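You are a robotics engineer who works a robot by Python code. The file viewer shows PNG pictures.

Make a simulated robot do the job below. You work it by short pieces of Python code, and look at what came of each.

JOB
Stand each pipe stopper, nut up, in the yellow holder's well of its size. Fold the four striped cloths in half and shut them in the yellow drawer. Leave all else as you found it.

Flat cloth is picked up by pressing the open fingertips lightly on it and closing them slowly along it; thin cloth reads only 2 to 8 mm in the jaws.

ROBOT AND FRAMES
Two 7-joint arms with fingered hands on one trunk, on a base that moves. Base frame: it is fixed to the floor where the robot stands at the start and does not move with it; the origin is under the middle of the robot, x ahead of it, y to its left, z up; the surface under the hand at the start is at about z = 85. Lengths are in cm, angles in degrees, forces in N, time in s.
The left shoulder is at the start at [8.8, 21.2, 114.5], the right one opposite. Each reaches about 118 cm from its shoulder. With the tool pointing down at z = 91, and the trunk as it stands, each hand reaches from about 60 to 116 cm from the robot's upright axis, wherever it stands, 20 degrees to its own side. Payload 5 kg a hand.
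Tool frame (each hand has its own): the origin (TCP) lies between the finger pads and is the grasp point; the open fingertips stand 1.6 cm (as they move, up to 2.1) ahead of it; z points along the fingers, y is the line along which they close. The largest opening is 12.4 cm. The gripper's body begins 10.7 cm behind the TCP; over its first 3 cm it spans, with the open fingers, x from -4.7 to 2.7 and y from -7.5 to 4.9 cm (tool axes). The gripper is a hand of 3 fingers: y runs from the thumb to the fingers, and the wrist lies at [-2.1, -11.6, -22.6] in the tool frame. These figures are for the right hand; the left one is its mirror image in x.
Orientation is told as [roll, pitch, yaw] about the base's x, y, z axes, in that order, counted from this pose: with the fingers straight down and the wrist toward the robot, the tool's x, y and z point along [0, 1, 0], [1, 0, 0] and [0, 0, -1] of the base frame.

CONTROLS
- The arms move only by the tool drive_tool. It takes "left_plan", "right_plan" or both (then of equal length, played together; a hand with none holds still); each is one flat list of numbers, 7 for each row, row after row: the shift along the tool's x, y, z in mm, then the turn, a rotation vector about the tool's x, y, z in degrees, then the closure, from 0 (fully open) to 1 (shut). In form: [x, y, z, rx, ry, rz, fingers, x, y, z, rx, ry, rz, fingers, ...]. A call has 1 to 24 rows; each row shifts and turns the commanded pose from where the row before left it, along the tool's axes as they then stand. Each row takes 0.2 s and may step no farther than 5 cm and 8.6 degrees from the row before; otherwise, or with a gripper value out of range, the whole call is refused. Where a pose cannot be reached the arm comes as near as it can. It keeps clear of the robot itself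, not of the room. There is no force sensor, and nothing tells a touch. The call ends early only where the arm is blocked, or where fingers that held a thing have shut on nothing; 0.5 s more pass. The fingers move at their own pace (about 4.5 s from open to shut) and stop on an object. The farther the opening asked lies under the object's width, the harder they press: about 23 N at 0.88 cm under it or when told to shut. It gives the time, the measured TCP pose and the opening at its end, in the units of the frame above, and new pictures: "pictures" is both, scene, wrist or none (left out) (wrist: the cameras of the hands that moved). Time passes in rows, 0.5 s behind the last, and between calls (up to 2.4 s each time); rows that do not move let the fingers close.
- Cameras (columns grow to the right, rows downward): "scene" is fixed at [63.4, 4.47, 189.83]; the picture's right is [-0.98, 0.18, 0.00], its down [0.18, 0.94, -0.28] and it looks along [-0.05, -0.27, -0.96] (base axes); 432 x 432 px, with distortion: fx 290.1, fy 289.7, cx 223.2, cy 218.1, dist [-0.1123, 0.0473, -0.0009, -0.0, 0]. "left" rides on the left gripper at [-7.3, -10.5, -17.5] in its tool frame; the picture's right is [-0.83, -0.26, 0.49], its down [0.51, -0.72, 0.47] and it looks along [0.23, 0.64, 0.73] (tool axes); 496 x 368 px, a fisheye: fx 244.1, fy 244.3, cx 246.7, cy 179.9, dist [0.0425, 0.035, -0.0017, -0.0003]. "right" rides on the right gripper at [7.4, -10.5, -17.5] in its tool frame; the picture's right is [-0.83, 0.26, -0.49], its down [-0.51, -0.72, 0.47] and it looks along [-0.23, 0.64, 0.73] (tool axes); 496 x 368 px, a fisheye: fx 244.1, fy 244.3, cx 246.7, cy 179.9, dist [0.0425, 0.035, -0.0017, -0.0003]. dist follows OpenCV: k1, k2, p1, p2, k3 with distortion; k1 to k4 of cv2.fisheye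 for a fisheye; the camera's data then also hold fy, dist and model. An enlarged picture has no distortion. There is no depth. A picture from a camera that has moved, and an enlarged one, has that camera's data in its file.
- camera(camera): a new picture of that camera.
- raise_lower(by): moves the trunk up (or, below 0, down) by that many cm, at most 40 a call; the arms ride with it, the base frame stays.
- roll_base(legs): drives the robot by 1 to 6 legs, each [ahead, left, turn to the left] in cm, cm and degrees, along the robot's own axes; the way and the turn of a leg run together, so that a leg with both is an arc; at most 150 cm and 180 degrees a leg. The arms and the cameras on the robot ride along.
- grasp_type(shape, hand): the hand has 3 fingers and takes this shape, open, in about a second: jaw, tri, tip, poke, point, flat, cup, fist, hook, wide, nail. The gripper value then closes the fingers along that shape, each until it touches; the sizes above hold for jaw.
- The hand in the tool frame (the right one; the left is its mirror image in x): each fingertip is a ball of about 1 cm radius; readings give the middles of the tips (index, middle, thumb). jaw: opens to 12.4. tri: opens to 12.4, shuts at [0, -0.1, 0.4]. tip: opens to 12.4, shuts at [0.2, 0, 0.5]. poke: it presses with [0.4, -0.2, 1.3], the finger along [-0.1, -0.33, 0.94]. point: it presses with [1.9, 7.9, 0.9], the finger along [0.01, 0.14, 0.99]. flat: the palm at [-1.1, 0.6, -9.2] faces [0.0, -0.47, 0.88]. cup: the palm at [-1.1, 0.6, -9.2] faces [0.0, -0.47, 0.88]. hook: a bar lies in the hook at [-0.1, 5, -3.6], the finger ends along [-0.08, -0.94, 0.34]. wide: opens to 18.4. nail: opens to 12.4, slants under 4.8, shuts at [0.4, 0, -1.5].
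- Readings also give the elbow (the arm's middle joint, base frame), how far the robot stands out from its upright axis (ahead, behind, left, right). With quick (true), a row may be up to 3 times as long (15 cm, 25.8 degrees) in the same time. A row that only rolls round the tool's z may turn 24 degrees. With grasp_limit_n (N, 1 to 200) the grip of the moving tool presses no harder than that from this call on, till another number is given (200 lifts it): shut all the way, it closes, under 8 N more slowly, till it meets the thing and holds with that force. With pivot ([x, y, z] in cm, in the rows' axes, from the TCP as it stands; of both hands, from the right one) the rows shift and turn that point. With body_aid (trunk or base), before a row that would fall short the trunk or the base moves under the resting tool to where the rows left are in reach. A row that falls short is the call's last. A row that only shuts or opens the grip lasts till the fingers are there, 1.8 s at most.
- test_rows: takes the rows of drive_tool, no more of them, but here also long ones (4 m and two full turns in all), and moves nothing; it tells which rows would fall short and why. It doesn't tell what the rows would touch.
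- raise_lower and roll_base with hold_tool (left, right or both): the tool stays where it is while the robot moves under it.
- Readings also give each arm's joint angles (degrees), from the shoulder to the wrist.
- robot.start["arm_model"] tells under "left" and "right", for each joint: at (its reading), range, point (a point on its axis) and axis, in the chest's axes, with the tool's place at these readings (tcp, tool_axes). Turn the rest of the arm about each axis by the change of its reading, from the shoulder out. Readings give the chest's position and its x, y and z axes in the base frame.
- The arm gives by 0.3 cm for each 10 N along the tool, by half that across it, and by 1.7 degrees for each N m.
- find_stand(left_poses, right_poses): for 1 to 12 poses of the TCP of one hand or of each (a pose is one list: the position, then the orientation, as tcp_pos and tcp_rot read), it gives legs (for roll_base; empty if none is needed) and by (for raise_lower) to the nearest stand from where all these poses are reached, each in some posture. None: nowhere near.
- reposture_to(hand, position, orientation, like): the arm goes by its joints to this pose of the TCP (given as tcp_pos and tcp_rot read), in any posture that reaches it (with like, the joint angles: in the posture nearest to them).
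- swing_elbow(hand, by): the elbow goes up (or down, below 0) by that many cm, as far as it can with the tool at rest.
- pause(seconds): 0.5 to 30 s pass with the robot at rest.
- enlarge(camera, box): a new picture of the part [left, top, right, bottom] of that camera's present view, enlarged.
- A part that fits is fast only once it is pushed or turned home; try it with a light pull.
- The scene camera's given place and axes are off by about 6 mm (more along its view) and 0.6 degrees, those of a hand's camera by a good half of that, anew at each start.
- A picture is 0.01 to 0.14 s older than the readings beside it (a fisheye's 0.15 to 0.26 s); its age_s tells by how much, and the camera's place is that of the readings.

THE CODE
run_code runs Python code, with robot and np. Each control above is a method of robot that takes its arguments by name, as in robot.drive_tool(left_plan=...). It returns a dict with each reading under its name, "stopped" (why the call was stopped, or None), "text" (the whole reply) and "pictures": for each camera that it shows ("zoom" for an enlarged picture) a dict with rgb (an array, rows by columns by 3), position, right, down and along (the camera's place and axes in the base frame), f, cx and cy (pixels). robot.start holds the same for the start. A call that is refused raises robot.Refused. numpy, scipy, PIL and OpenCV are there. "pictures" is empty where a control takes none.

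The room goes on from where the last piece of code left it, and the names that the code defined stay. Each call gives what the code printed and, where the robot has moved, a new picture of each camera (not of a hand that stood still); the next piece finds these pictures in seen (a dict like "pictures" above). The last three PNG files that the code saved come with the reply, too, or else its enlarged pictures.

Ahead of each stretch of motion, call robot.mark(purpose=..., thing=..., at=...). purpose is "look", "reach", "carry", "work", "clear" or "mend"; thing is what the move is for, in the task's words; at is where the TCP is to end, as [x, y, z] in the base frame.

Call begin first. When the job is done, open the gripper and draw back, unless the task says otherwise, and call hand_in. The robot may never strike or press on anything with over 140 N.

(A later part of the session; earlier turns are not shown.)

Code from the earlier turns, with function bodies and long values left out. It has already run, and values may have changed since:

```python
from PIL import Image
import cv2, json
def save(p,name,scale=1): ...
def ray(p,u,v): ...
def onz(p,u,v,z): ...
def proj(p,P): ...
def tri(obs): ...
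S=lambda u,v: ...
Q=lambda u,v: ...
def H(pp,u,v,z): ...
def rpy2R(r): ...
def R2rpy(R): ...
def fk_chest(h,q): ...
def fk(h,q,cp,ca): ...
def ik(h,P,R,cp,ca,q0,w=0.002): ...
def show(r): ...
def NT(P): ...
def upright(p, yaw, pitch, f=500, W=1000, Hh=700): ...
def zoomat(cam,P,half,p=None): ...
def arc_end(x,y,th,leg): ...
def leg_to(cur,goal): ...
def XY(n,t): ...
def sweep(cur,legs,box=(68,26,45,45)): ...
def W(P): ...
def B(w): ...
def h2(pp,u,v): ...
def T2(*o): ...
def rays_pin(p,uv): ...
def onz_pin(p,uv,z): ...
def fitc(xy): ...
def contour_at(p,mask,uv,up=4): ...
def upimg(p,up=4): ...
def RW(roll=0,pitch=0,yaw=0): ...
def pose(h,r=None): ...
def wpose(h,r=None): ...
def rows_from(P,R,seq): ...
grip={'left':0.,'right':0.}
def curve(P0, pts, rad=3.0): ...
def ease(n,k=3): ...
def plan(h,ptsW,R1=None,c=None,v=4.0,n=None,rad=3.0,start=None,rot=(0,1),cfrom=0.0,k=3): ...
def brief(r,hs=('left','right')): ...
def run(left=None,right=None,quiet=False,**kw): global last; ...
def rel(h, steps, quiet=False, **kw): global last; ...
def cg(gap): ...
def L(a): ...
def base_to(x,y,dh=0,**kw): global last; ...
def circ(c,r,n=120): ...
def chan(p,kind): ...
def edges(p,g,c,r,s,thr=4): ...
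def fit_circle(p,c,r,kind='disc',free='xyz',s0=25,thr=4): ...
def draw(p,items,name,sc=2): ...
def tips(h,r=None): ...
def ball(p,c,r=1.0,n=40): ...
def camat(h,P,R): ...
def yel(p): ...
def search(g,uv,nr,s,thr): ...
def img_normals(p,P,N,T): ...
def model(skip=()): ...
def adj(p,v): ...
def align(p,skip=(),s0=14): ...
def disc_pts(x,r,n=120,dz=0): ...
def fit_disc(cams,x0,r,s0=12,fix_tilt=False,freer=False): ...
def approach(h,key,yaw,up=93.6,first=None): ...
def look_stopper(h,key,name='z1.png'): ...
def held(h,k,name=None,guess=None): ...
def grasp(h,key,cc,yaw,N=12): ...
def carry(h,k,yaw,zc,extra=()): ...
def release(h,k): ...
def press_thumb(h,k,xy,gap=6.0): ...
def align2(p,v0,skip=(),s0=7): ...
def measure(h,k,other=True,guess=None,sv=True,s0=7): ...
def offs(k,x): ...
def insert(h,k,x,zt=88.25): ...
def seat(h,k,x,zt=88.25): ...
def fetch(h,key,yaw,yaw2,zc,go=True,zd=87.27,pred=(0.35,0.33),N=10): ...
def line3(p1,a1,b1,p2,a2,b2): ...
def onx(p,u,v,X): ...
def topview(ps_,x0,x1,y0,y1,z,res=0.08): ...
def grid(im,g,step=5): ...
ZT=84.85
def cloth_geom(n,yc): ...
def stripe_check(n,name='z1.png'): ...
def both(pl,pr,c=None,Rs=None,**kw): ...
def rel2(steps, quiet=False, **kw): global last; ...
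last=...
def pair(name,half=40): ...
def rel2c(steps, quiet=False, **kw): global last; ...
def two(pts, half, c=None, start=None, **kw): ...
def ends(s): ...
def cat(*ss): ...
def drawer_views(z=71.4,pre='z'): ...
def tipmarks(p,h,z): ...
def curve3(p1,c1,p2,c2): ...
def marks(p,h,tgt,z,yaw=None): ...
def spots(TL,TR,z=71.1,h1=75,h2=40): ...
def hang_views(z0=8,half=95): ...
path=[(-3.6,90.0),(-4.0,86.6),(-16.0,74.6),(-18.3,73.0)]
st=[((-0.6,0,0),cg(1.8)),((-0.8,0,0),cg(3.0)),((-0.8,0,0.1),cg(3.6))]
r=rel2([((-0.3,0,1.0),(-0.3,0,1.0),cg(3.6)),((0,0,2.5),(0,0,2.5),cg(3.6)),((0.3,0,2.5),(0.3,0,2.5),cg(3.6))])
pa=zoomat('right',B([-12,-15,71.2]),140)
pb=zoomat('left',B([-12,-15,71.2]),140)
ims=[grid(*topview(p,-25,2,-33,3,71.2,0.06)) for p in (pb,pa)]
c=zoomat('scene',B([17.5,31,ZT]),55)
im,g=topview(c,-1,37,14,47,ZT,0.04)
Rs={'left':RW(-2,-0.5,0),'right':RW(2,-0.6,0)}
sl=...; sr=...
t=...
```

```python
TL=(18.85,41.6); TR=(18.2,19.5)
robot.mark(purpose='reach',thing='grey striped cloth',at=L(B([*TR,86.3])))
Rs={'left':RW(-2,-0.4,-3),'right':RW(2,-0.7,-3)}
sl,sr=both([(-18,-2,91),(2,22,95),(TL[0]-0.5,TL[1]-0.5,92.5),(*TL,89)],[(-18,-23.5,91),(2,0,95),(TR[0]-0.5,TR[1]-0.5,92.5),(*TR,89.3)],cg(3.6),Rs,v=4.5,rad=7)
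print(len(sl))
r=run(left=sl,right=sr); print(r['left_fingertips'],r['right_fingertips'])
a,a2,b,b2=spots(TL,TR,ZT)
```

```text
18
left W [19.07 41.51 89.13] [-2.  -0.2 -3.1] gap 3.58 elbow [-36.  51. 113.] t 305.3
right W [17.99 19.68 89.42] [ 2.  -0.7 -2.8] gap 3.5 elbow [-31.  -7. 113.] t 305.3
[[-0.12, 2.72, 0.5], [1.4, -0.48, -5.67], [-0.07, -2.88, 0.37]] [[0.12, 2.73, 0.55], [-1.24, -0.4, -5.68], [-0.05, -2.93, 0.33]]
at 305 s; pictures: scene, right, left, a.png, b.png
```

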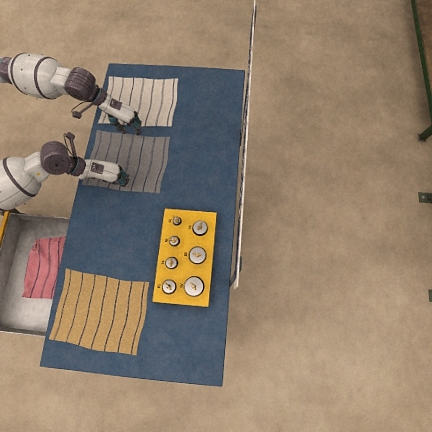

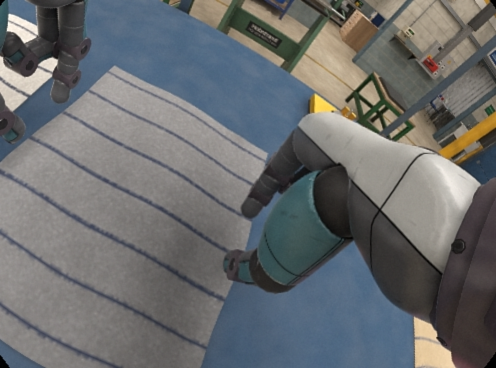

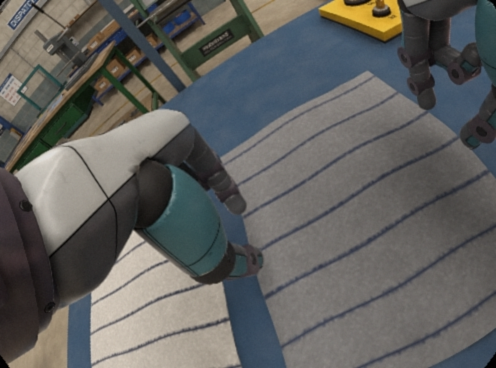

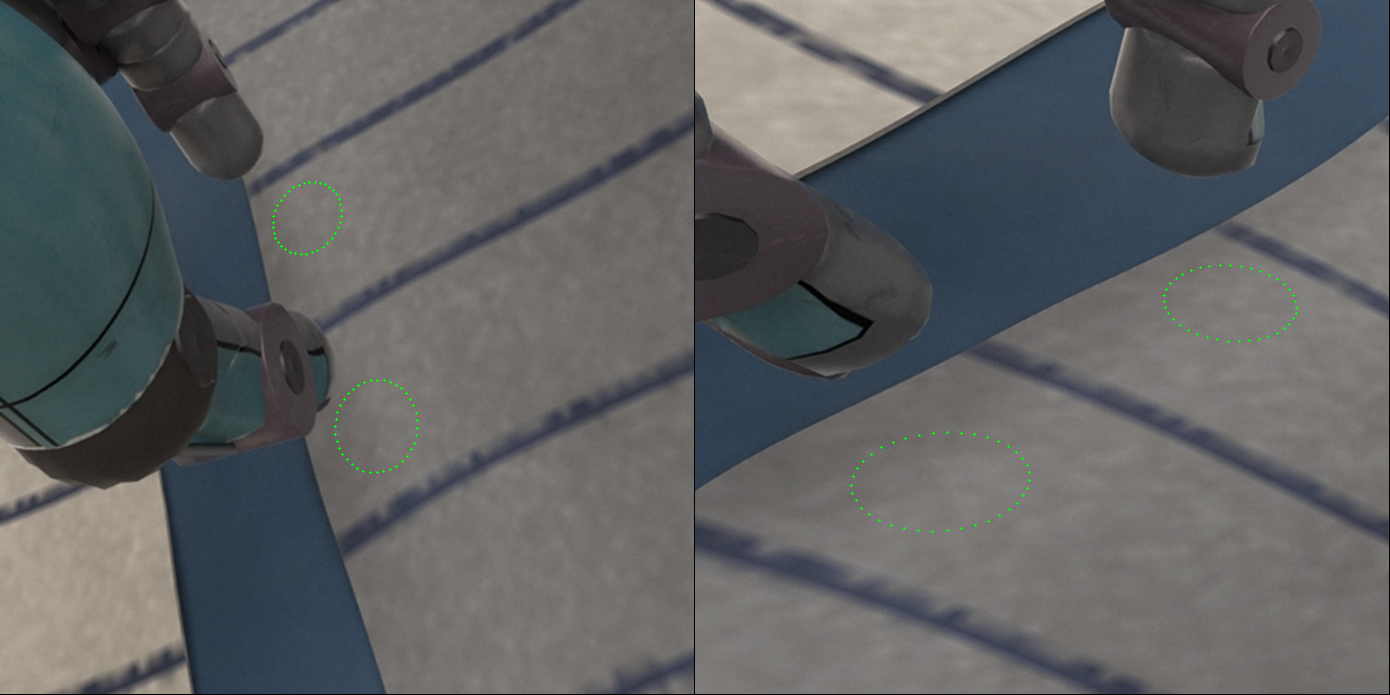

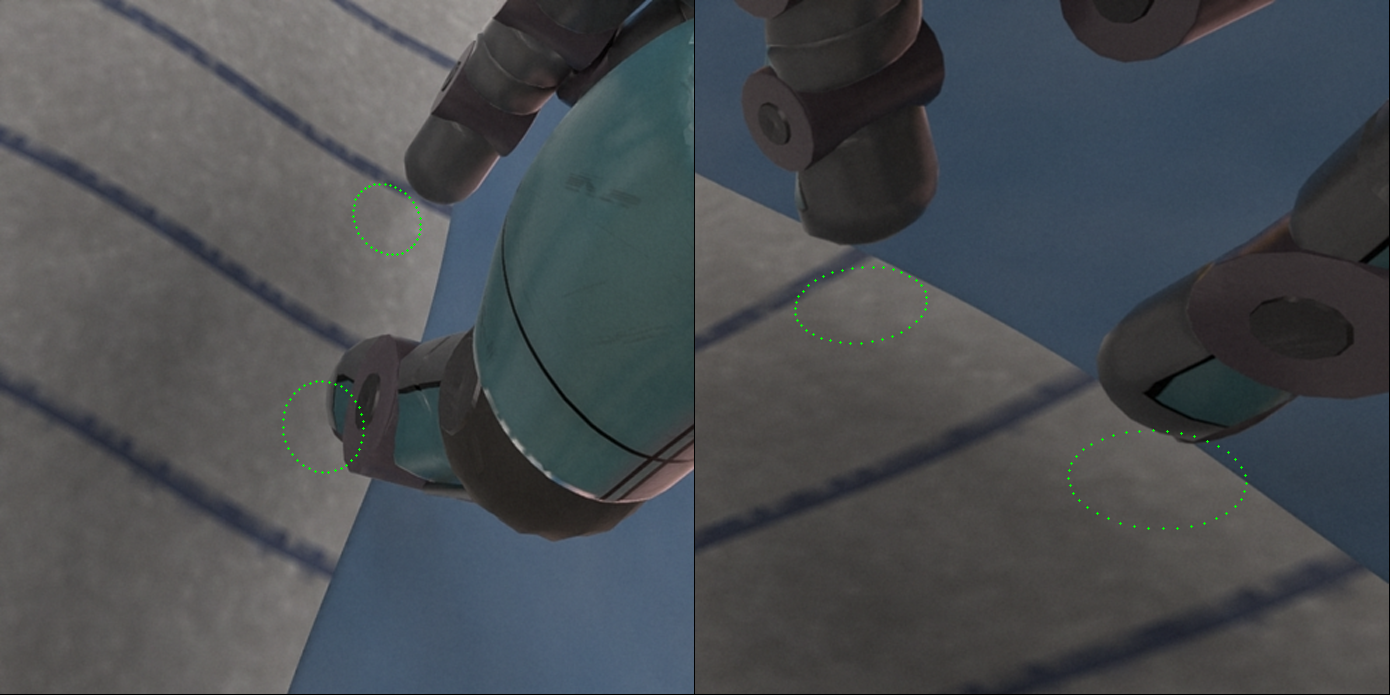

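```python
TR=(17.95,19.5); TL=(18.85,41.7)
sl,sr=both([(*TL,87.3),(*TL,85.85)],[(*TR,87.6),(*TR,86.15)],cg(3.6),Rs,v=1.3,rad=1)
r=run(left=sl,right=sr,grasp_limit_n=200); print(r['left_fingertips'],r['right_fingertips'])
r=rel2c([((0,0,0,cg(g)),(0,0,0,cg(g))) for g in (3.2,2.8)]); print(r['left_fingertips'],r['right_fingertips'])
pair('a.png',45)
```

```text
left W [18.74 41.63 86.13] [-1.9 -0.7 -3.1] gap 3.58 elbow [-37.  50. 112.] t 306.5
right W [17.91 19.61 86.56] [ 2.3 -0.7 -2.7] gap 3.56 elbow [-31.  -7. 114.] t 306.5
[[-0.12, 2.72, 0.5], [1.4, -0.48, -5.67], [0.05, -2.75, 0.37]] [[0.12, 2.73, 0.55], [-1.24, -0.4, -5.68], [-0.03, -2.81, 0.35]]
left W [18.9  41.67 86.08] [-1.9 -0.7 -3.2] gap 2.07 elbow [-37.  50. 112.] t 308.3
right W [18.07 19.54 86.58] [ 2.3 -0.9 -2.7] gap 2.97 elbow [-31.  -7. 114.] t 308.3
[[-0.19, 1.85, 0.44], [1.31, -0.41, -6.12], [0.01, -1.83, 0.33]] [[0.08, 2.59, 0.5], [-1.31, -0.51, -5.98], [-0.04, -2.23, 0.26]]
at 308 s; pictures: scene, right, left, a.png
```

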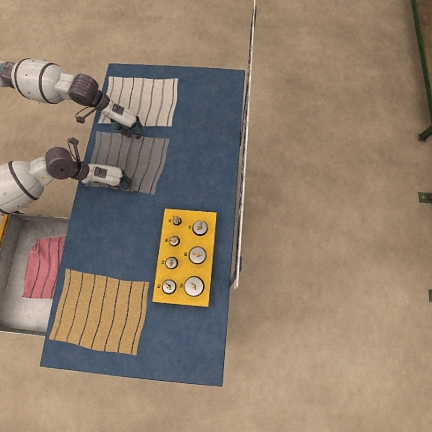

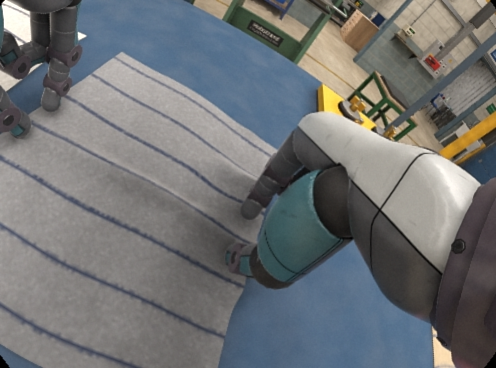

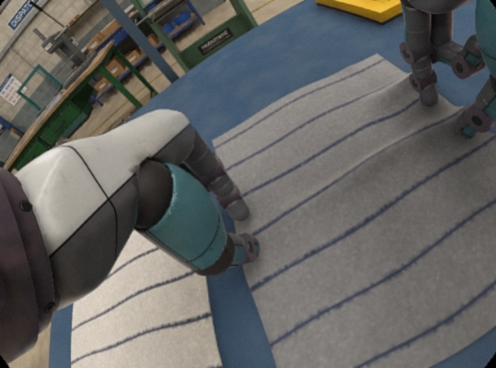

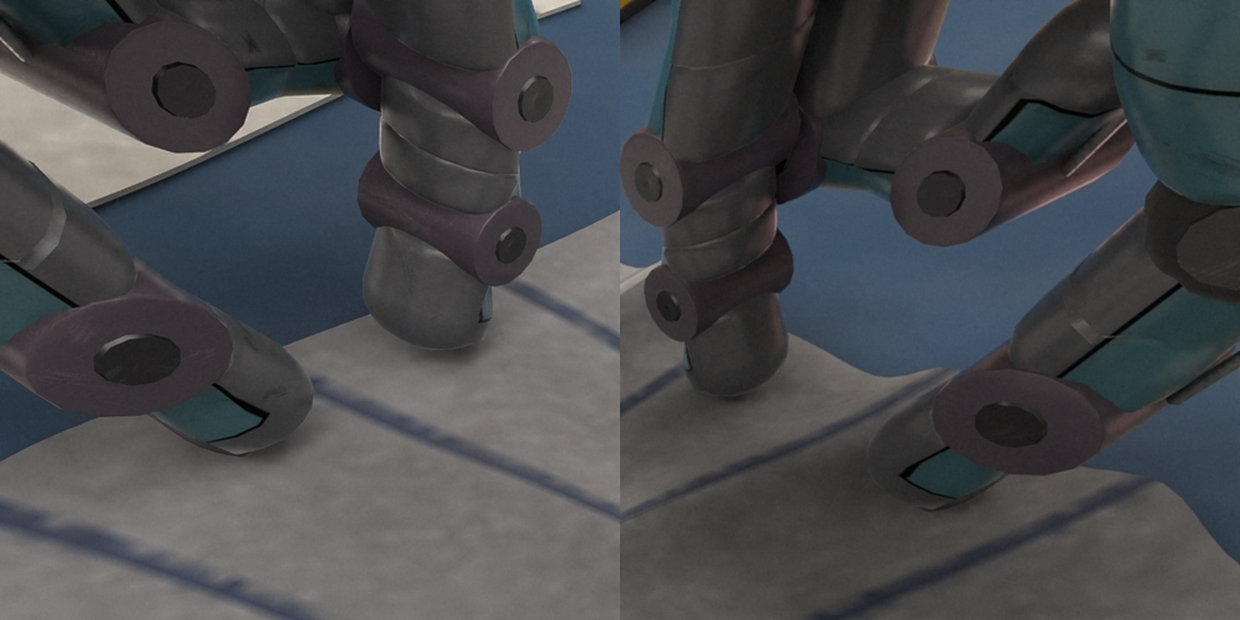

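```python
p1=zoomat('right',B([*TL,ZT]),55); p2=zoomat('left',B([*TL,ZT]),110)
ims=[]
for p in (a2,p1,a,p2):
    im,g=topview(p,10,28,36,46,ZT,0.03); im=grid(im,g,2)
    ims.append(im)
for im in (ims[1],ims[3]):
    for t in W(tips('left'))[[0,2]]: cv2.circle(im,(int((46-t[1])/0.03),int((28-t[0])/0.03)),4,(0,255,0),-1)
Image.fromarray(np.hstack(ims)).save('a.png')
```

```text
at 308 s; pictures: a.png
```

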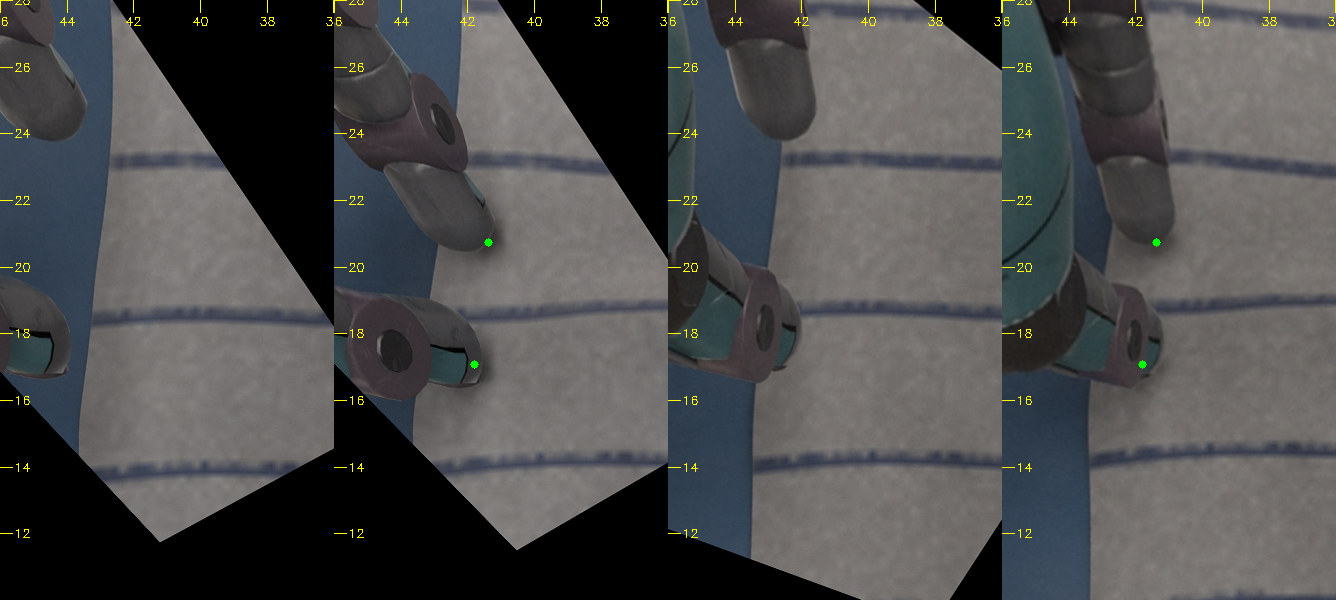

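```python
p1=zoomat('right',pose('left')[0]-np.array([0,0,1.0]),24); p2=zoomat('left',pose('right')[0]-np.array([0,0,1.0]),28)
Image.fromarray(np.hstack([p1['rgb'],p2['rgb']])).resize((1500,750),Image.LANCZOS).save('a.png')
print(W(tips('left')),W(tips('right')))
print(last['text'])
```

```text
[[20.74 41.37 85.67]
 [18.5  43.21 92.15]
 [17.07 41.78 85.73]] [[20.67 19.52 86.12]
 [17.4  18.02 92.49]
 [15.85 19.61 86.28]]
time_s: 308.3
left_tcp_pos: [88.34, -66.63, 86.08]
left_tcp_rot: [-1.9, -0.7, 161.9]
left_finger_gap: 2.07
left_shape: tip
left_fingertips: [[-0.19, 1.85, 0.44], [1.31, -0.41, -6.12], [0.01, -1.83, 0.33]]
left_joint angles: [66.6, 26.4, -42.2, 50.0, 44.0, -51.3, 8.8]
left_elbow: [139.71, -89.29, 111.62]
right_tcp_pos: [94.83, -45.45, 86.58]
right_tcp_rot: [2.3, -0.9, 162.4]
right_finger_gap: 2.97
right_shape: tip
right_fingertips: [[0.08, 2.59, 0.5], [-1.31, -0.51, -5.98], [-0.04, -2.23, 0.26]]
right_joint angles: [74.3, -1.4, -60.6, 41.3, 23.8, -56.7, 48.6]
right_elbow: [148.82, -32.61, 114.09]
left joints allow a turn about the tool's z of: [40.0, -80.0]
right joints allow a turn about the tool's z of: [30.0, -50.0]
trunk travel left (down, up): [-53.7, 2.7]
robot x, y, heading: [188.43, -60.74, 165.2]
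stands out: [100.0, 26.0, 50.0, 29.0]
chest position: [187.8, -60.37, 135.9]
chest axes: [[-0.9422, 0.2509, -0.2221], [-0.2573, -0.9663, 0.0002], [-0.2146, 0.0573, 0.975]]
at 308 s; pictures: a.png
```

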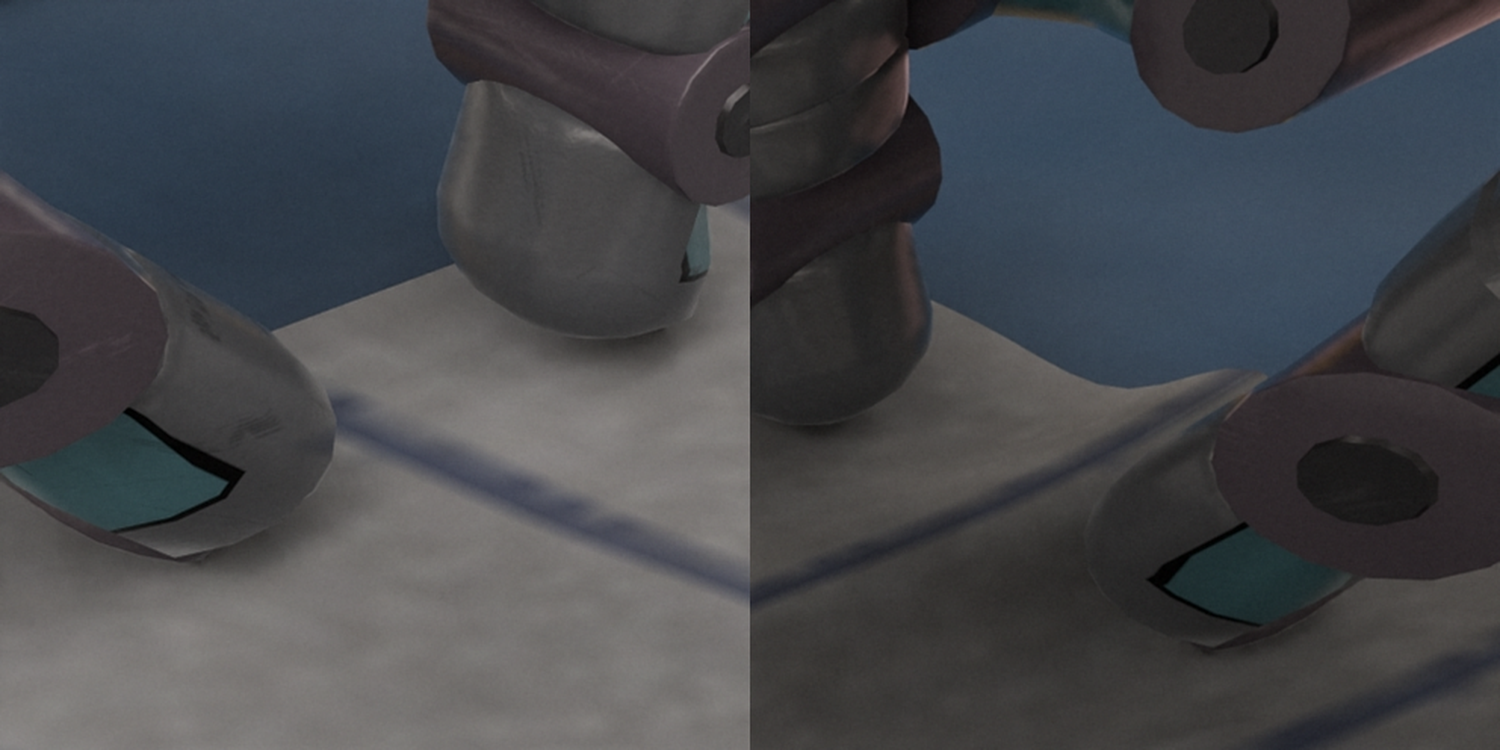

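```python
robot.mark(purpose='mend',thing='grey striped cloth',at=L(B([*TL,85.9])))
r=rel('left',[(0,0,0.7,cg(3.0)),(0,0,0,cg(3.7)),(0,0,-0.5,cg(3.7)),(0,0,-0.5,cg(3.7))]); print(r['left_fingertips'])
r=rel2c([((0,0,0,cg(g)),(0,0,0,cg(g2))) for g,g2 in ((3.2,2.8),(2.8,2.4))]); print(r['left_fingertips'],r['right_fingertips'])
pair('a.png',45)
```

```text
left W [18.85 41.62 86.11] [-2.  -0.5 -3.2] gap 3.5 elbow [-37.  50. 112.] t 310.3
[[-0.12, 2.82, 0.51], [1.31, -0.5, -5.7], [0.09, -2.97, 0.35]]
left W [18.91 41.58 85.85] [-1.9 -0.7 -3.2] gap 2.38 elbow [-37.  50. 111.] t 311.6
right W [17.88 19.6  86.65] [ 2.3 -0.6 -2.7] gap 2.27 elbow [-31.  -7. 114.] t 311.6
[[-0.43, 1.05, 0.16], [1.29, -0.4, -6.34], [-0.06, -1.44, 0.08]] [[0.16, 2.19, 0.67], [-1.27, -0.37, -5.68], [-0.02, -2.52, 0.45]]
at 312 s; pictures: scene, right, left, a.png
```

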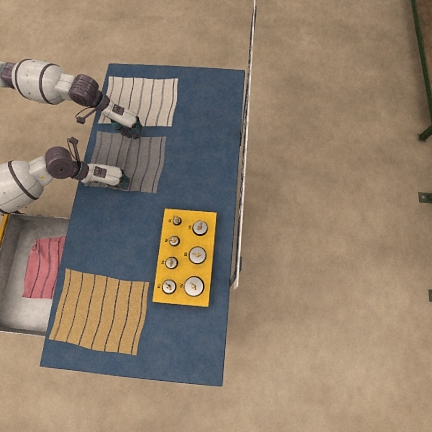

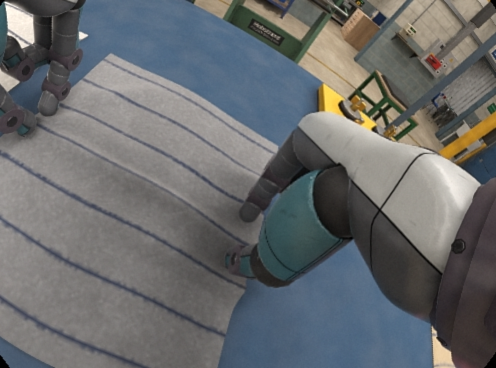

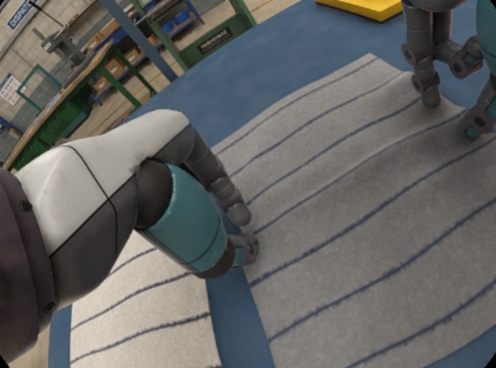

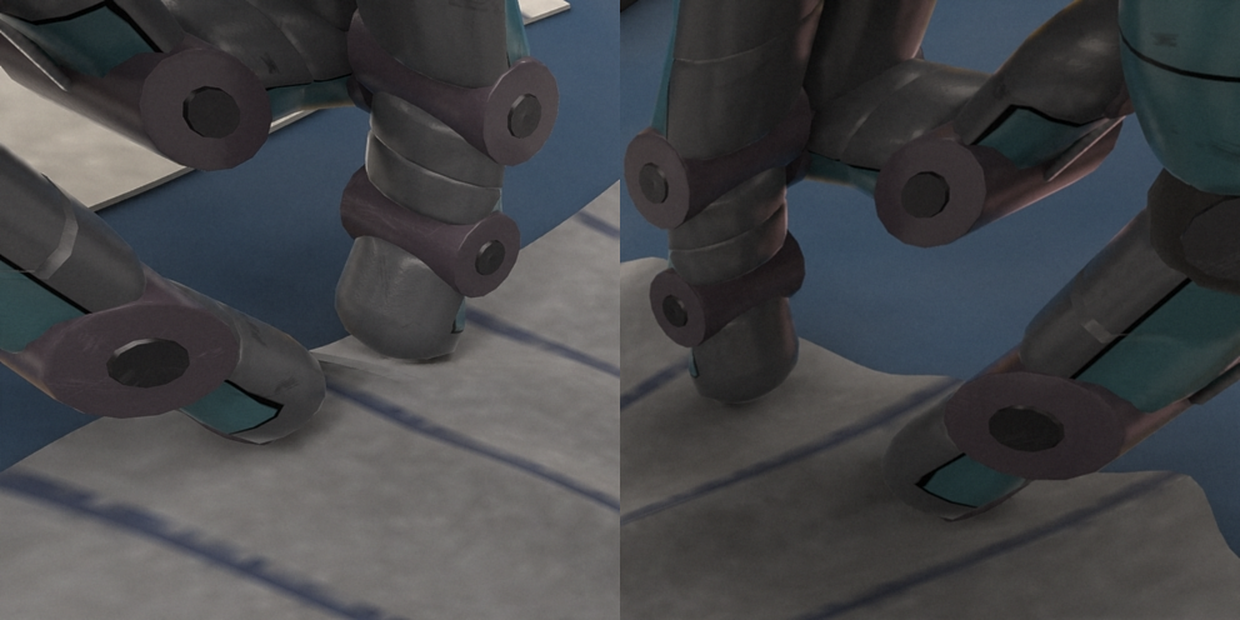

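```python
r=rel('left',[(0,0,1.1,cg(3.0)),(0,0,0,cg(3.7)),(0,0,-0.4,cg(3.7)),(0,0,-0.4,cg(3.6))]); print(r['left_fingertips'])
pair('a.png',45)
for g,g2 in ((3.25,2.05),(2.9,1.7)):
    r=rel2c([((0,0,0,cg(g)),(0,0,0,cg(g2)))]); print(r['left_fingertips'],r['right_fingertips'])
pair('b.png',45)
```

```text
left W [18.86 41.64 86.08] [-1.9 -0.8 -3.1] gap 3.7 elbow [-37.  50. 112.] t 313.5
[[-0.06, 2.76, 0.53], [1.23, -0.43, -5.71], [0.03, -3.01, 0.33]]
left W [18.89 41.64 85.97] [-1.9 -0.7 -3.1] gap 2.49 elbow [-37.  50. 111.] t 314.7
right W [17.96 19.66 86.49] [ 2.3 -0.9 -2.7] gap 1.85 elbow [-31.  -7. 114.] t 314.7
[[-0.31, 1.81, 0.37], [1.22, -0.51, -6.4], [-0.04, -1.96, 0.16]] [[0.2, 1.62, 0.44], [-1.34, -0.35, -6.33], [0.12, -1.71, 0.22]]
left W [18.92 41.62 86.05] [-2.  -0.7 -3.1] gap 2.86 elbow [-37.  50. 112.] t 316.0
right W [17.92 19.66 86.54] [ 2.3 -0.8 -2.7] gap 1.51 elbow [-31.  -7. 114.] t 316.0
[[-0.29, 2.38, 0.53], [1.28, -0.38, -5.72], [-0.01, -2.4, 0.42]] [[0.23, 1.59, 0.49], [-1.28, -0.51, -5.99], [0.09, -1.7, 0.24]]
at 316 s; pictures: scene, right, left, a.png, b.png
```

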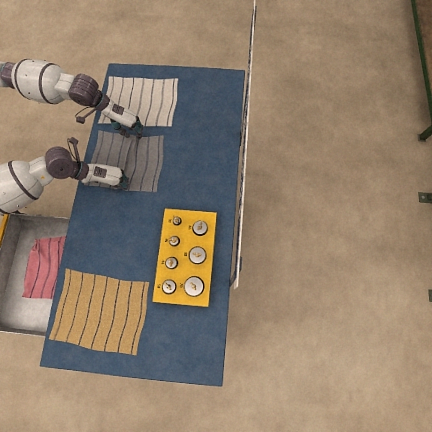

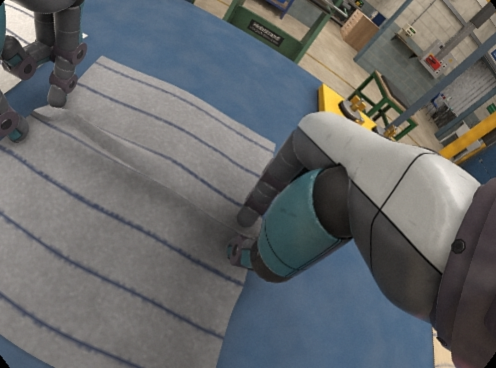

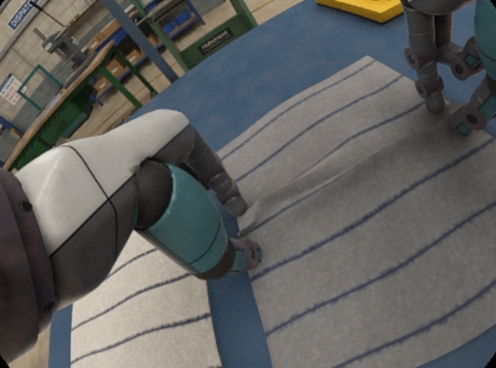

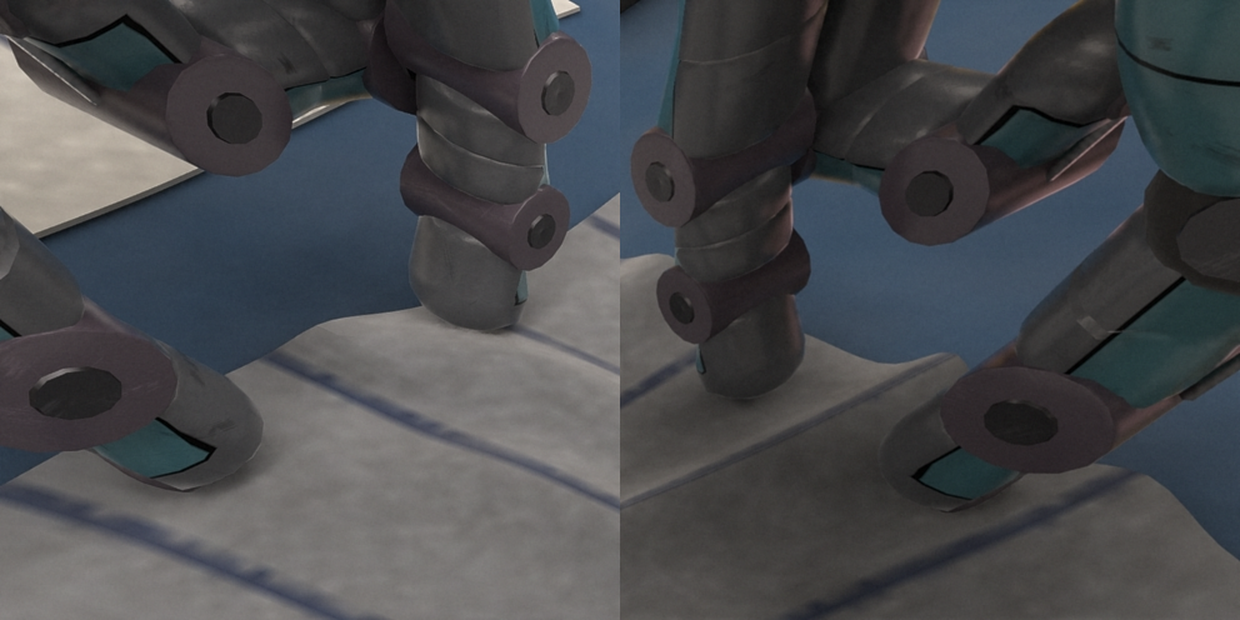

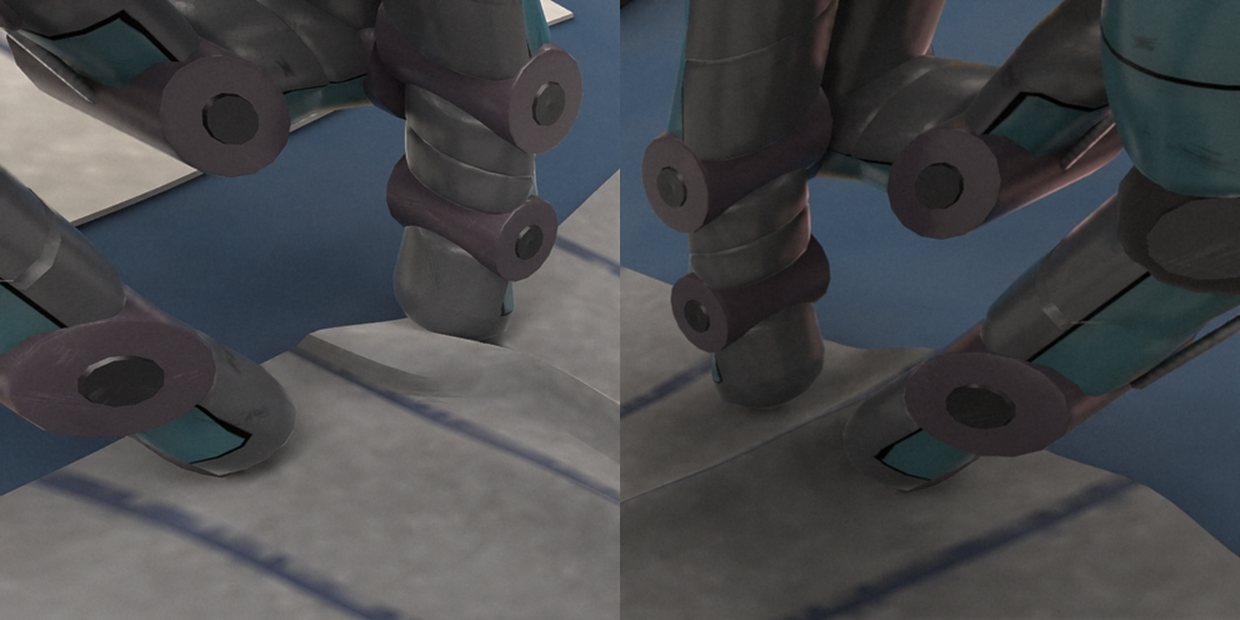

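```python
print(wpose('left'),wpose('right'),grip); print(last['left_fingertips'],last['right_fingertips'],last['time_s'])
p1=zoomat('right',pose('left')[0]-np.array([0,0,0.7]),32); p2=zoomat('left',pose('right')[0]-np.array([0,0,0.7]),34)
Image.fromarray(np.hstack([p1['rgb'],p2['rgb']])).resize((1500,750),Image.LANCZOS).save('a.png')
p3=zoomat('left',pose('left')[0],60); p4=zoomat('right',pose('right')[0],60)
Image.fromarray(np.hstack([p3['rgb'],p4['rgb']])).resize((1400,700),Image.LANCZOS).save('b.png')
c=zoomat('scene',B([18,30.5,ZT]),42); save(c,'c.png',2)
```

```text
(array([18.92, 41.62, 86.05]), array([-2. , -0.7, -3.1])) (array([17.92, 19.66, 86.54]), array([ 2.3, -0.8, -2.7])) {'left': 0.7661290322580645, 'right': 0.8629032258064516}
[[-0.29, 2.38, 0.53], [1.28, -0.38, -5.72], [-0.01, -2.4, 0.42]] [[0.23, 1.59, 0.49], [-1.28, -0.51, -5.99], [0.09, -1.7, 0.24]] 316.0
at 316 s; pictures: a.png, b.png, c.png
```

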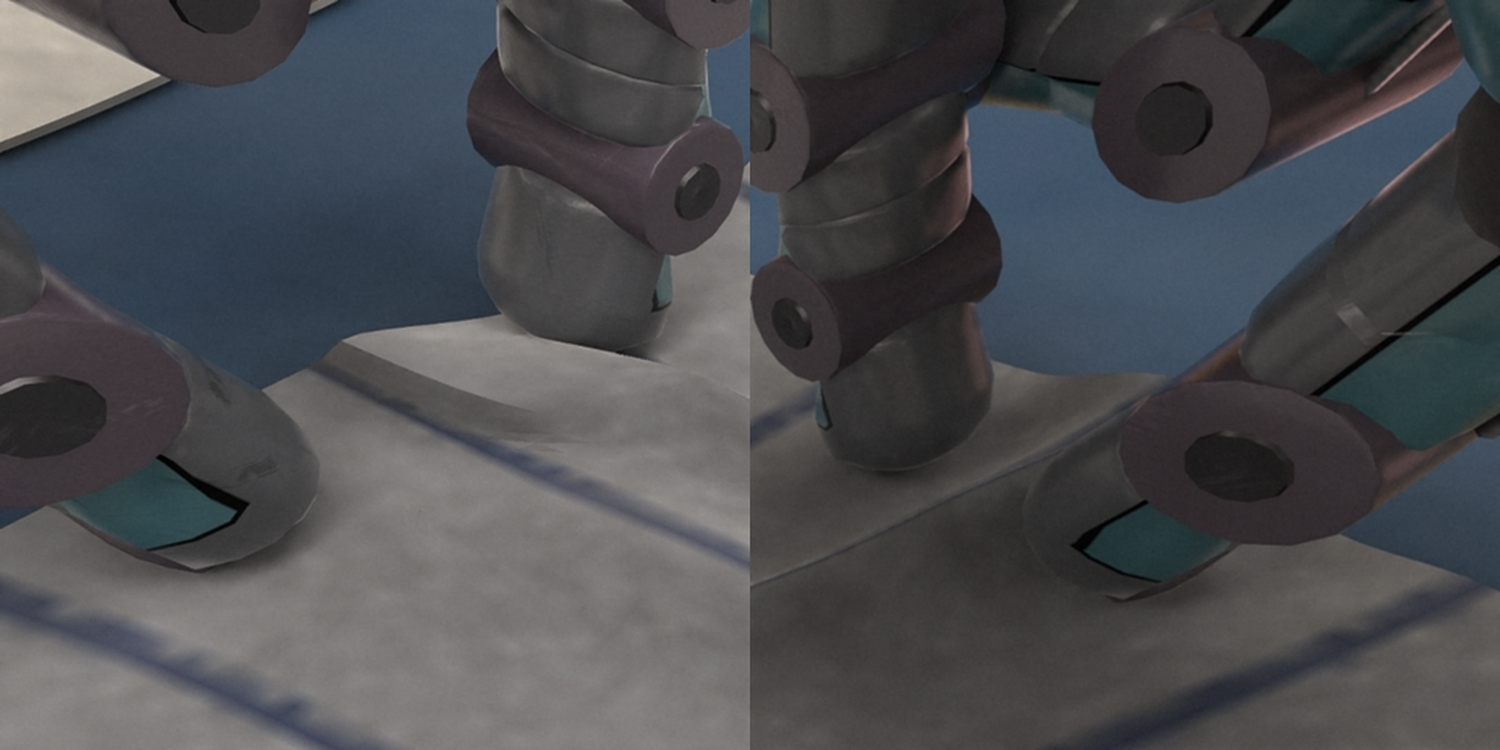

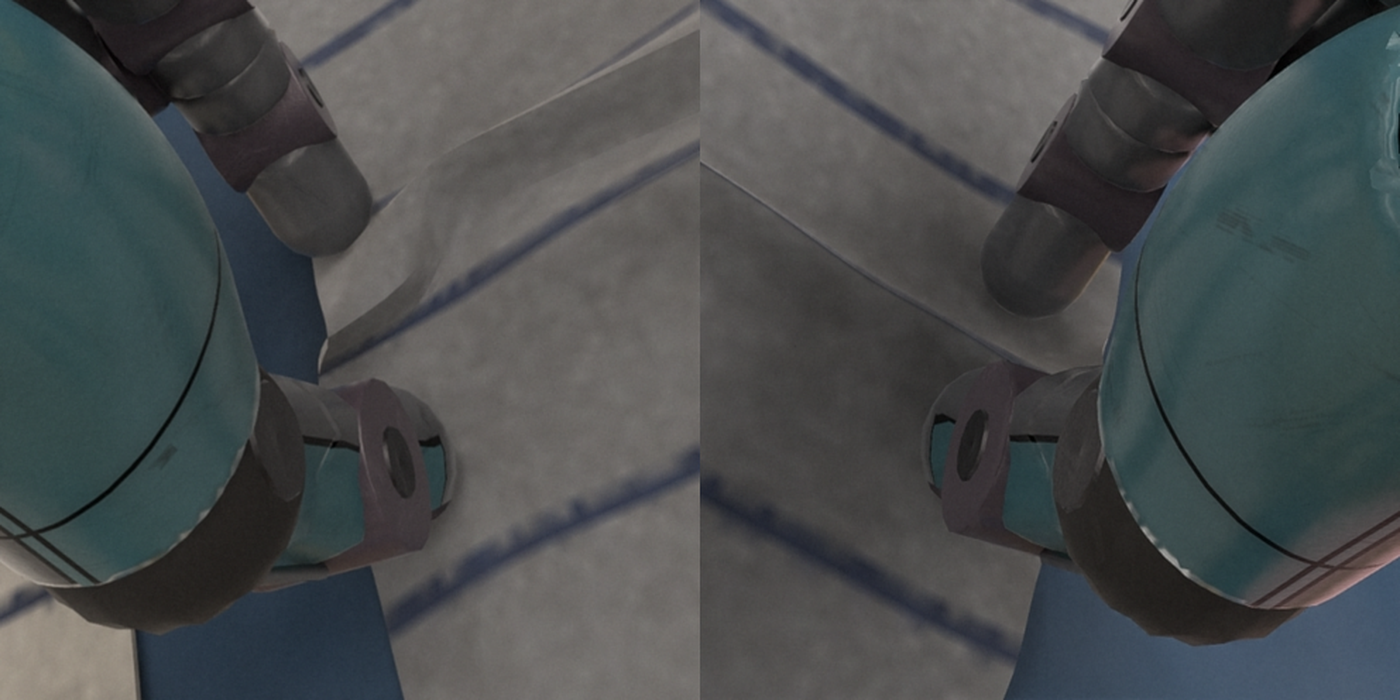

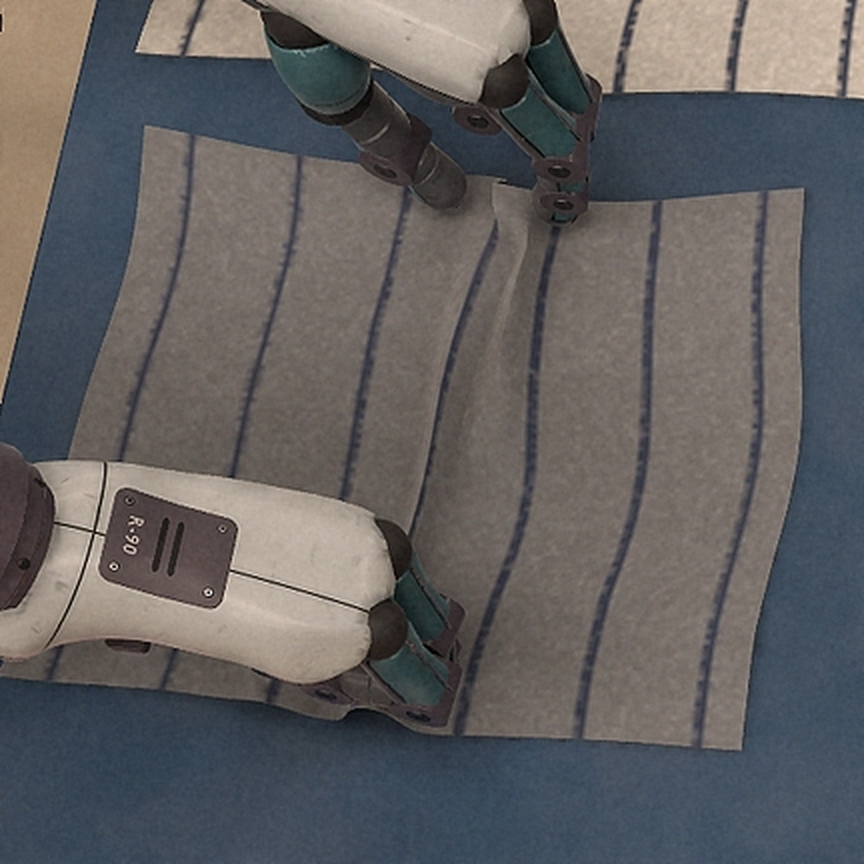

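```python
gl=grip['left']
r=rel('left',[(0,0,0.7,gl),(0,-1.0,0,gl),(0,0,-0.7,gl)],quiet=True)
r=rel2c([((0,0,0,cg(g)),(0,0,0,cg(g2))) for g,g2 in ((2.5,1.7),(2.1,1.7),(1.7,1.3))]); print(r['left_fingertips'],r['right_fingertips'])
def closeups(name='a.png',h=33):
    p1=zoomat('right',pose('left')[0]-np.array([0,0,0.5]),h); p2=zoomat('left',pose('right')[0]-np.array([0,0,0.5]),h)
    Image.fromarray(np.hstack([p1['rgb'],p2['rgb']])).resize((1400,700),Image.LANCZOS).save(name)
closeups()
```

```text
left W [18.86 40.68 86.  ] [-1.9 -0.8 -3.1] gap 1.43 elbow [-37.  50. 112.] t 318.5
right W [17.83 19.67 86.56] [ 2.3 -0.8 -2.7] gap 1.26 elbow [-31.  -7. 114.] t 318.5
[[-0.43, 0.93, 0.29], [1.32, -0.34, -7.03], [0.0, -1.02, 0.06]] [[0.4, 0.91, 0.32], [-1.25, -0.34, -6.31], [0.06, -1.39, 0.32]]
at 319 s; pictures: scene, right, left, a.png
```

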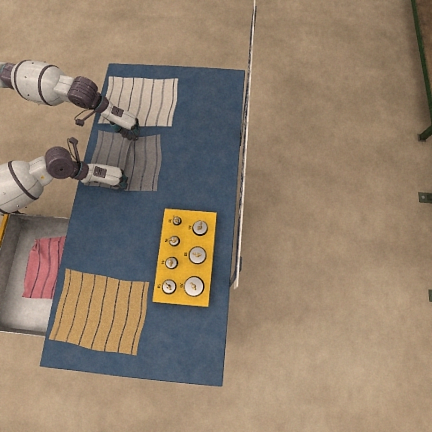

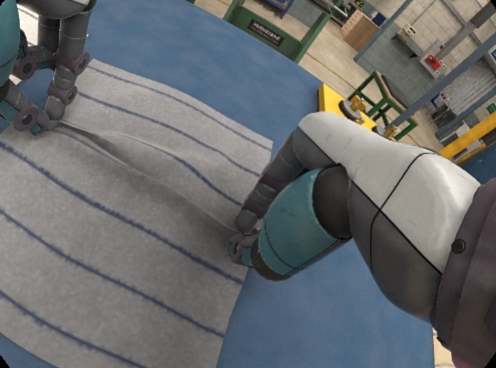

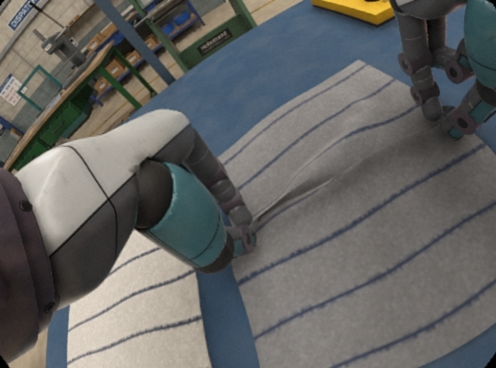

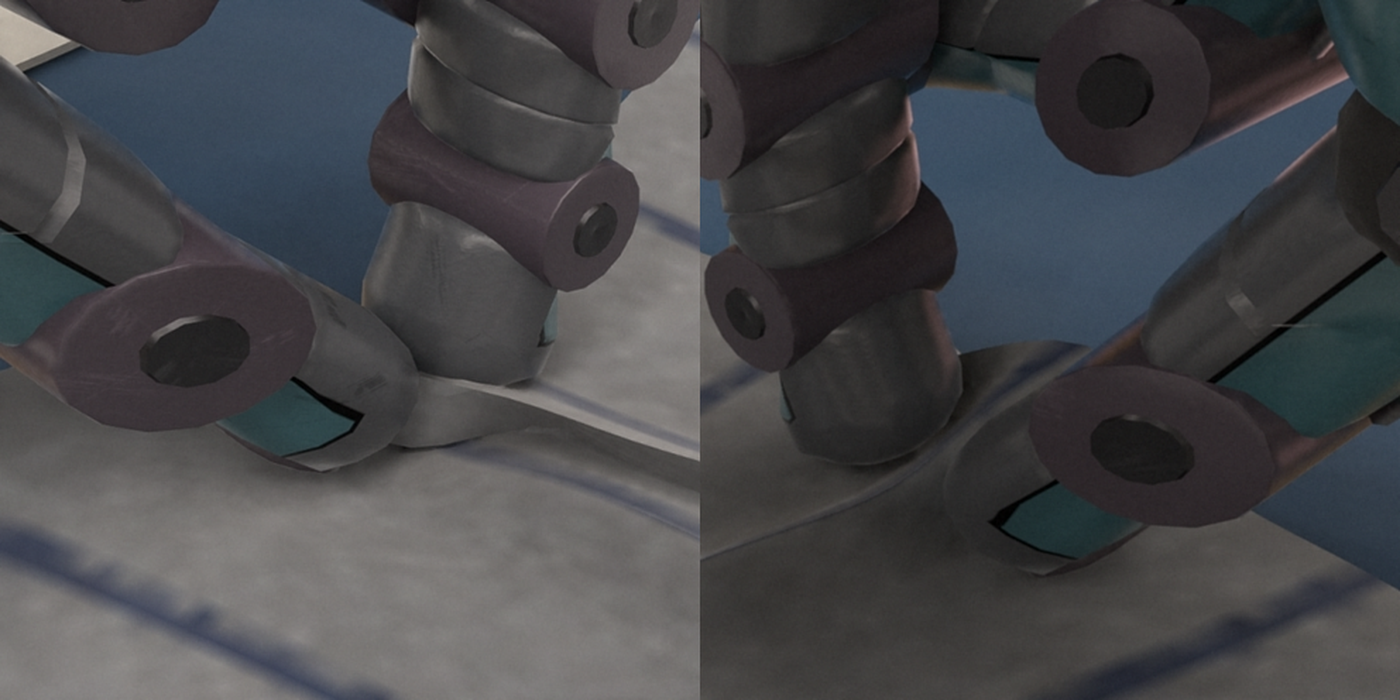

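```python
r=rel2c([((0,0,0,1.0),(0,0,0,1.0))],grasp_limit_n=14); print(r['left_fingertips'],r['right_fingertips'])
robot.mark(purpose='work',thing='grey striped cloth',at=L(B([18,19.6,89])))
r=rel2c([((0,0,d,1.0),(0,0,d,1.0)) for d in (0.6,0.7,0.8,0.8)]); print(r['left_fingertips'],r['right_fingertips'])
closeups('a.png',42)
```

```text
left W [18.88 40.65 86.05] [-2.  -0.9 -3.1] gap 0.48 elbow [-37.  50. 112.] t 321.2
right W [17.9  19.66 86.67] [ 2.3 -0.9 -2.7] gap 0.0 elbow [-31.  -7. 114.] t 321.2
[[-0.23, 1.03, 0.47], [1.3, -0.26, -7.07], [-0.06, -1.02, 0.29]] [[0.56, 0.52, 0.5], [-1.29, -0.42, -6.27], [0.09, -1.3, 0.45]]
left W [18.93 40.67 88.74] [-1.9 -0.7 -3.1] gap 0.48 elbow [-37.  51. 112.] t 322.5
right W [17.97 19.57 89.08] [ 2.2 -0.8 -2.8] gap 0.0 elbow [-30.  -8. 114.] t 322.5
[[-0.23, 1.03, 0.47], [1.3, -0.26, -7.07], [-0.06, -1.02, 0.29]] [[0.49, 0.35, 0.49], [-1.2, -0.26, -7.13], [-0.13, -1.25, 0.4]]
at 323 s; pictures: scene, right, left, a.png
```

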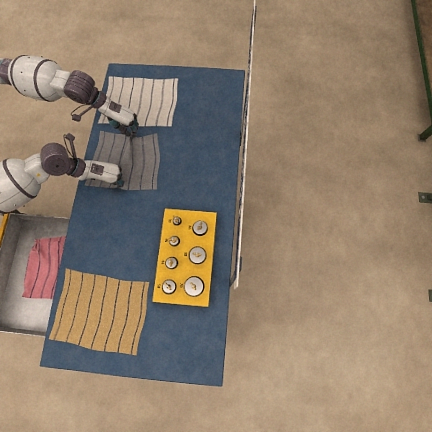

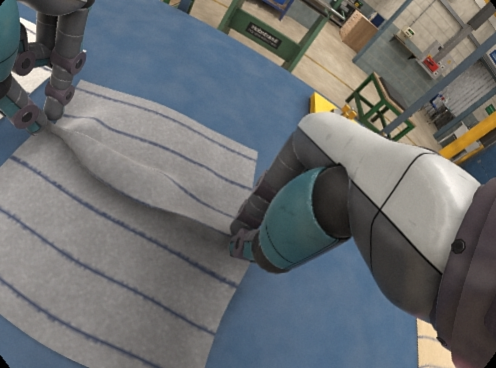

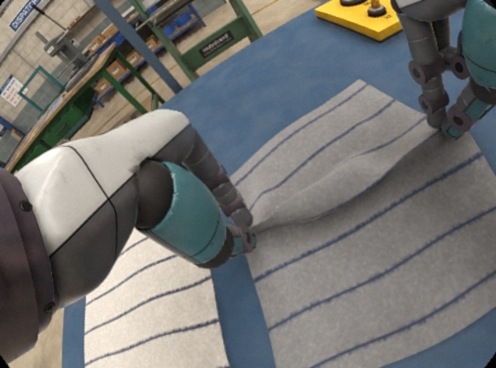

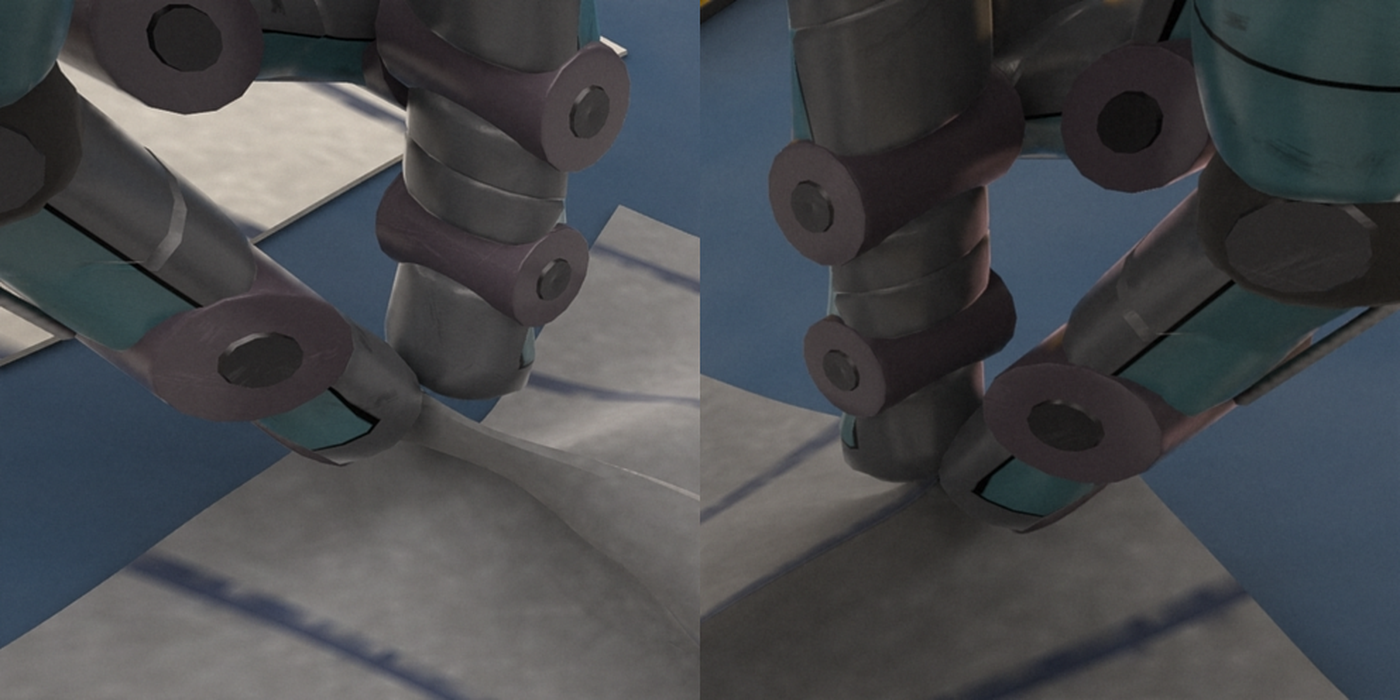

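```python
robot.mark(purpose='work',thing='grey striped cloth',at=L(B([14,19.5,101.3])))
Rs={'left':RW(-2,-0.7,-1),'right':RW(2,-0.7,0)}
sl,sr=both([(17.8,40.7,94),(14.2,40.8,101.0)],[(17.3,19.6,94.3),(14.2,19.5,101.3)],1.0,Rs,v=2.0,rad=4)
print(len(sl))
r=run(left=sl,right=sr); print(r['left_fingertips'],r['right_fingertips'])
a,b,c=hang_views(8,120); closeups('b.png',42)
```

```text
9
left W [ 14.26  40.84 100.98] [-1.8 -0.5 -1.1] gap 0.45 elbow [-39.  57. 114.] t 324.8
right W [ 14.15  19.56 101.27] [ 2.1 -0.7  0.1] gap 0.0 elbow [-30. -13. 116.] t 324.8
[[-0.23, 1.03, 0.47], [1.3, -0.26, -7.07], [-0.06, -1.02, 0.29]] [[0.49, 0.35, 0.49], [-1.2, -0.26, -7.13], [-0.13, -1.25, 0.4]]
at 327 s; pictures: scene, right, left, a.png, c.png, b.png
```

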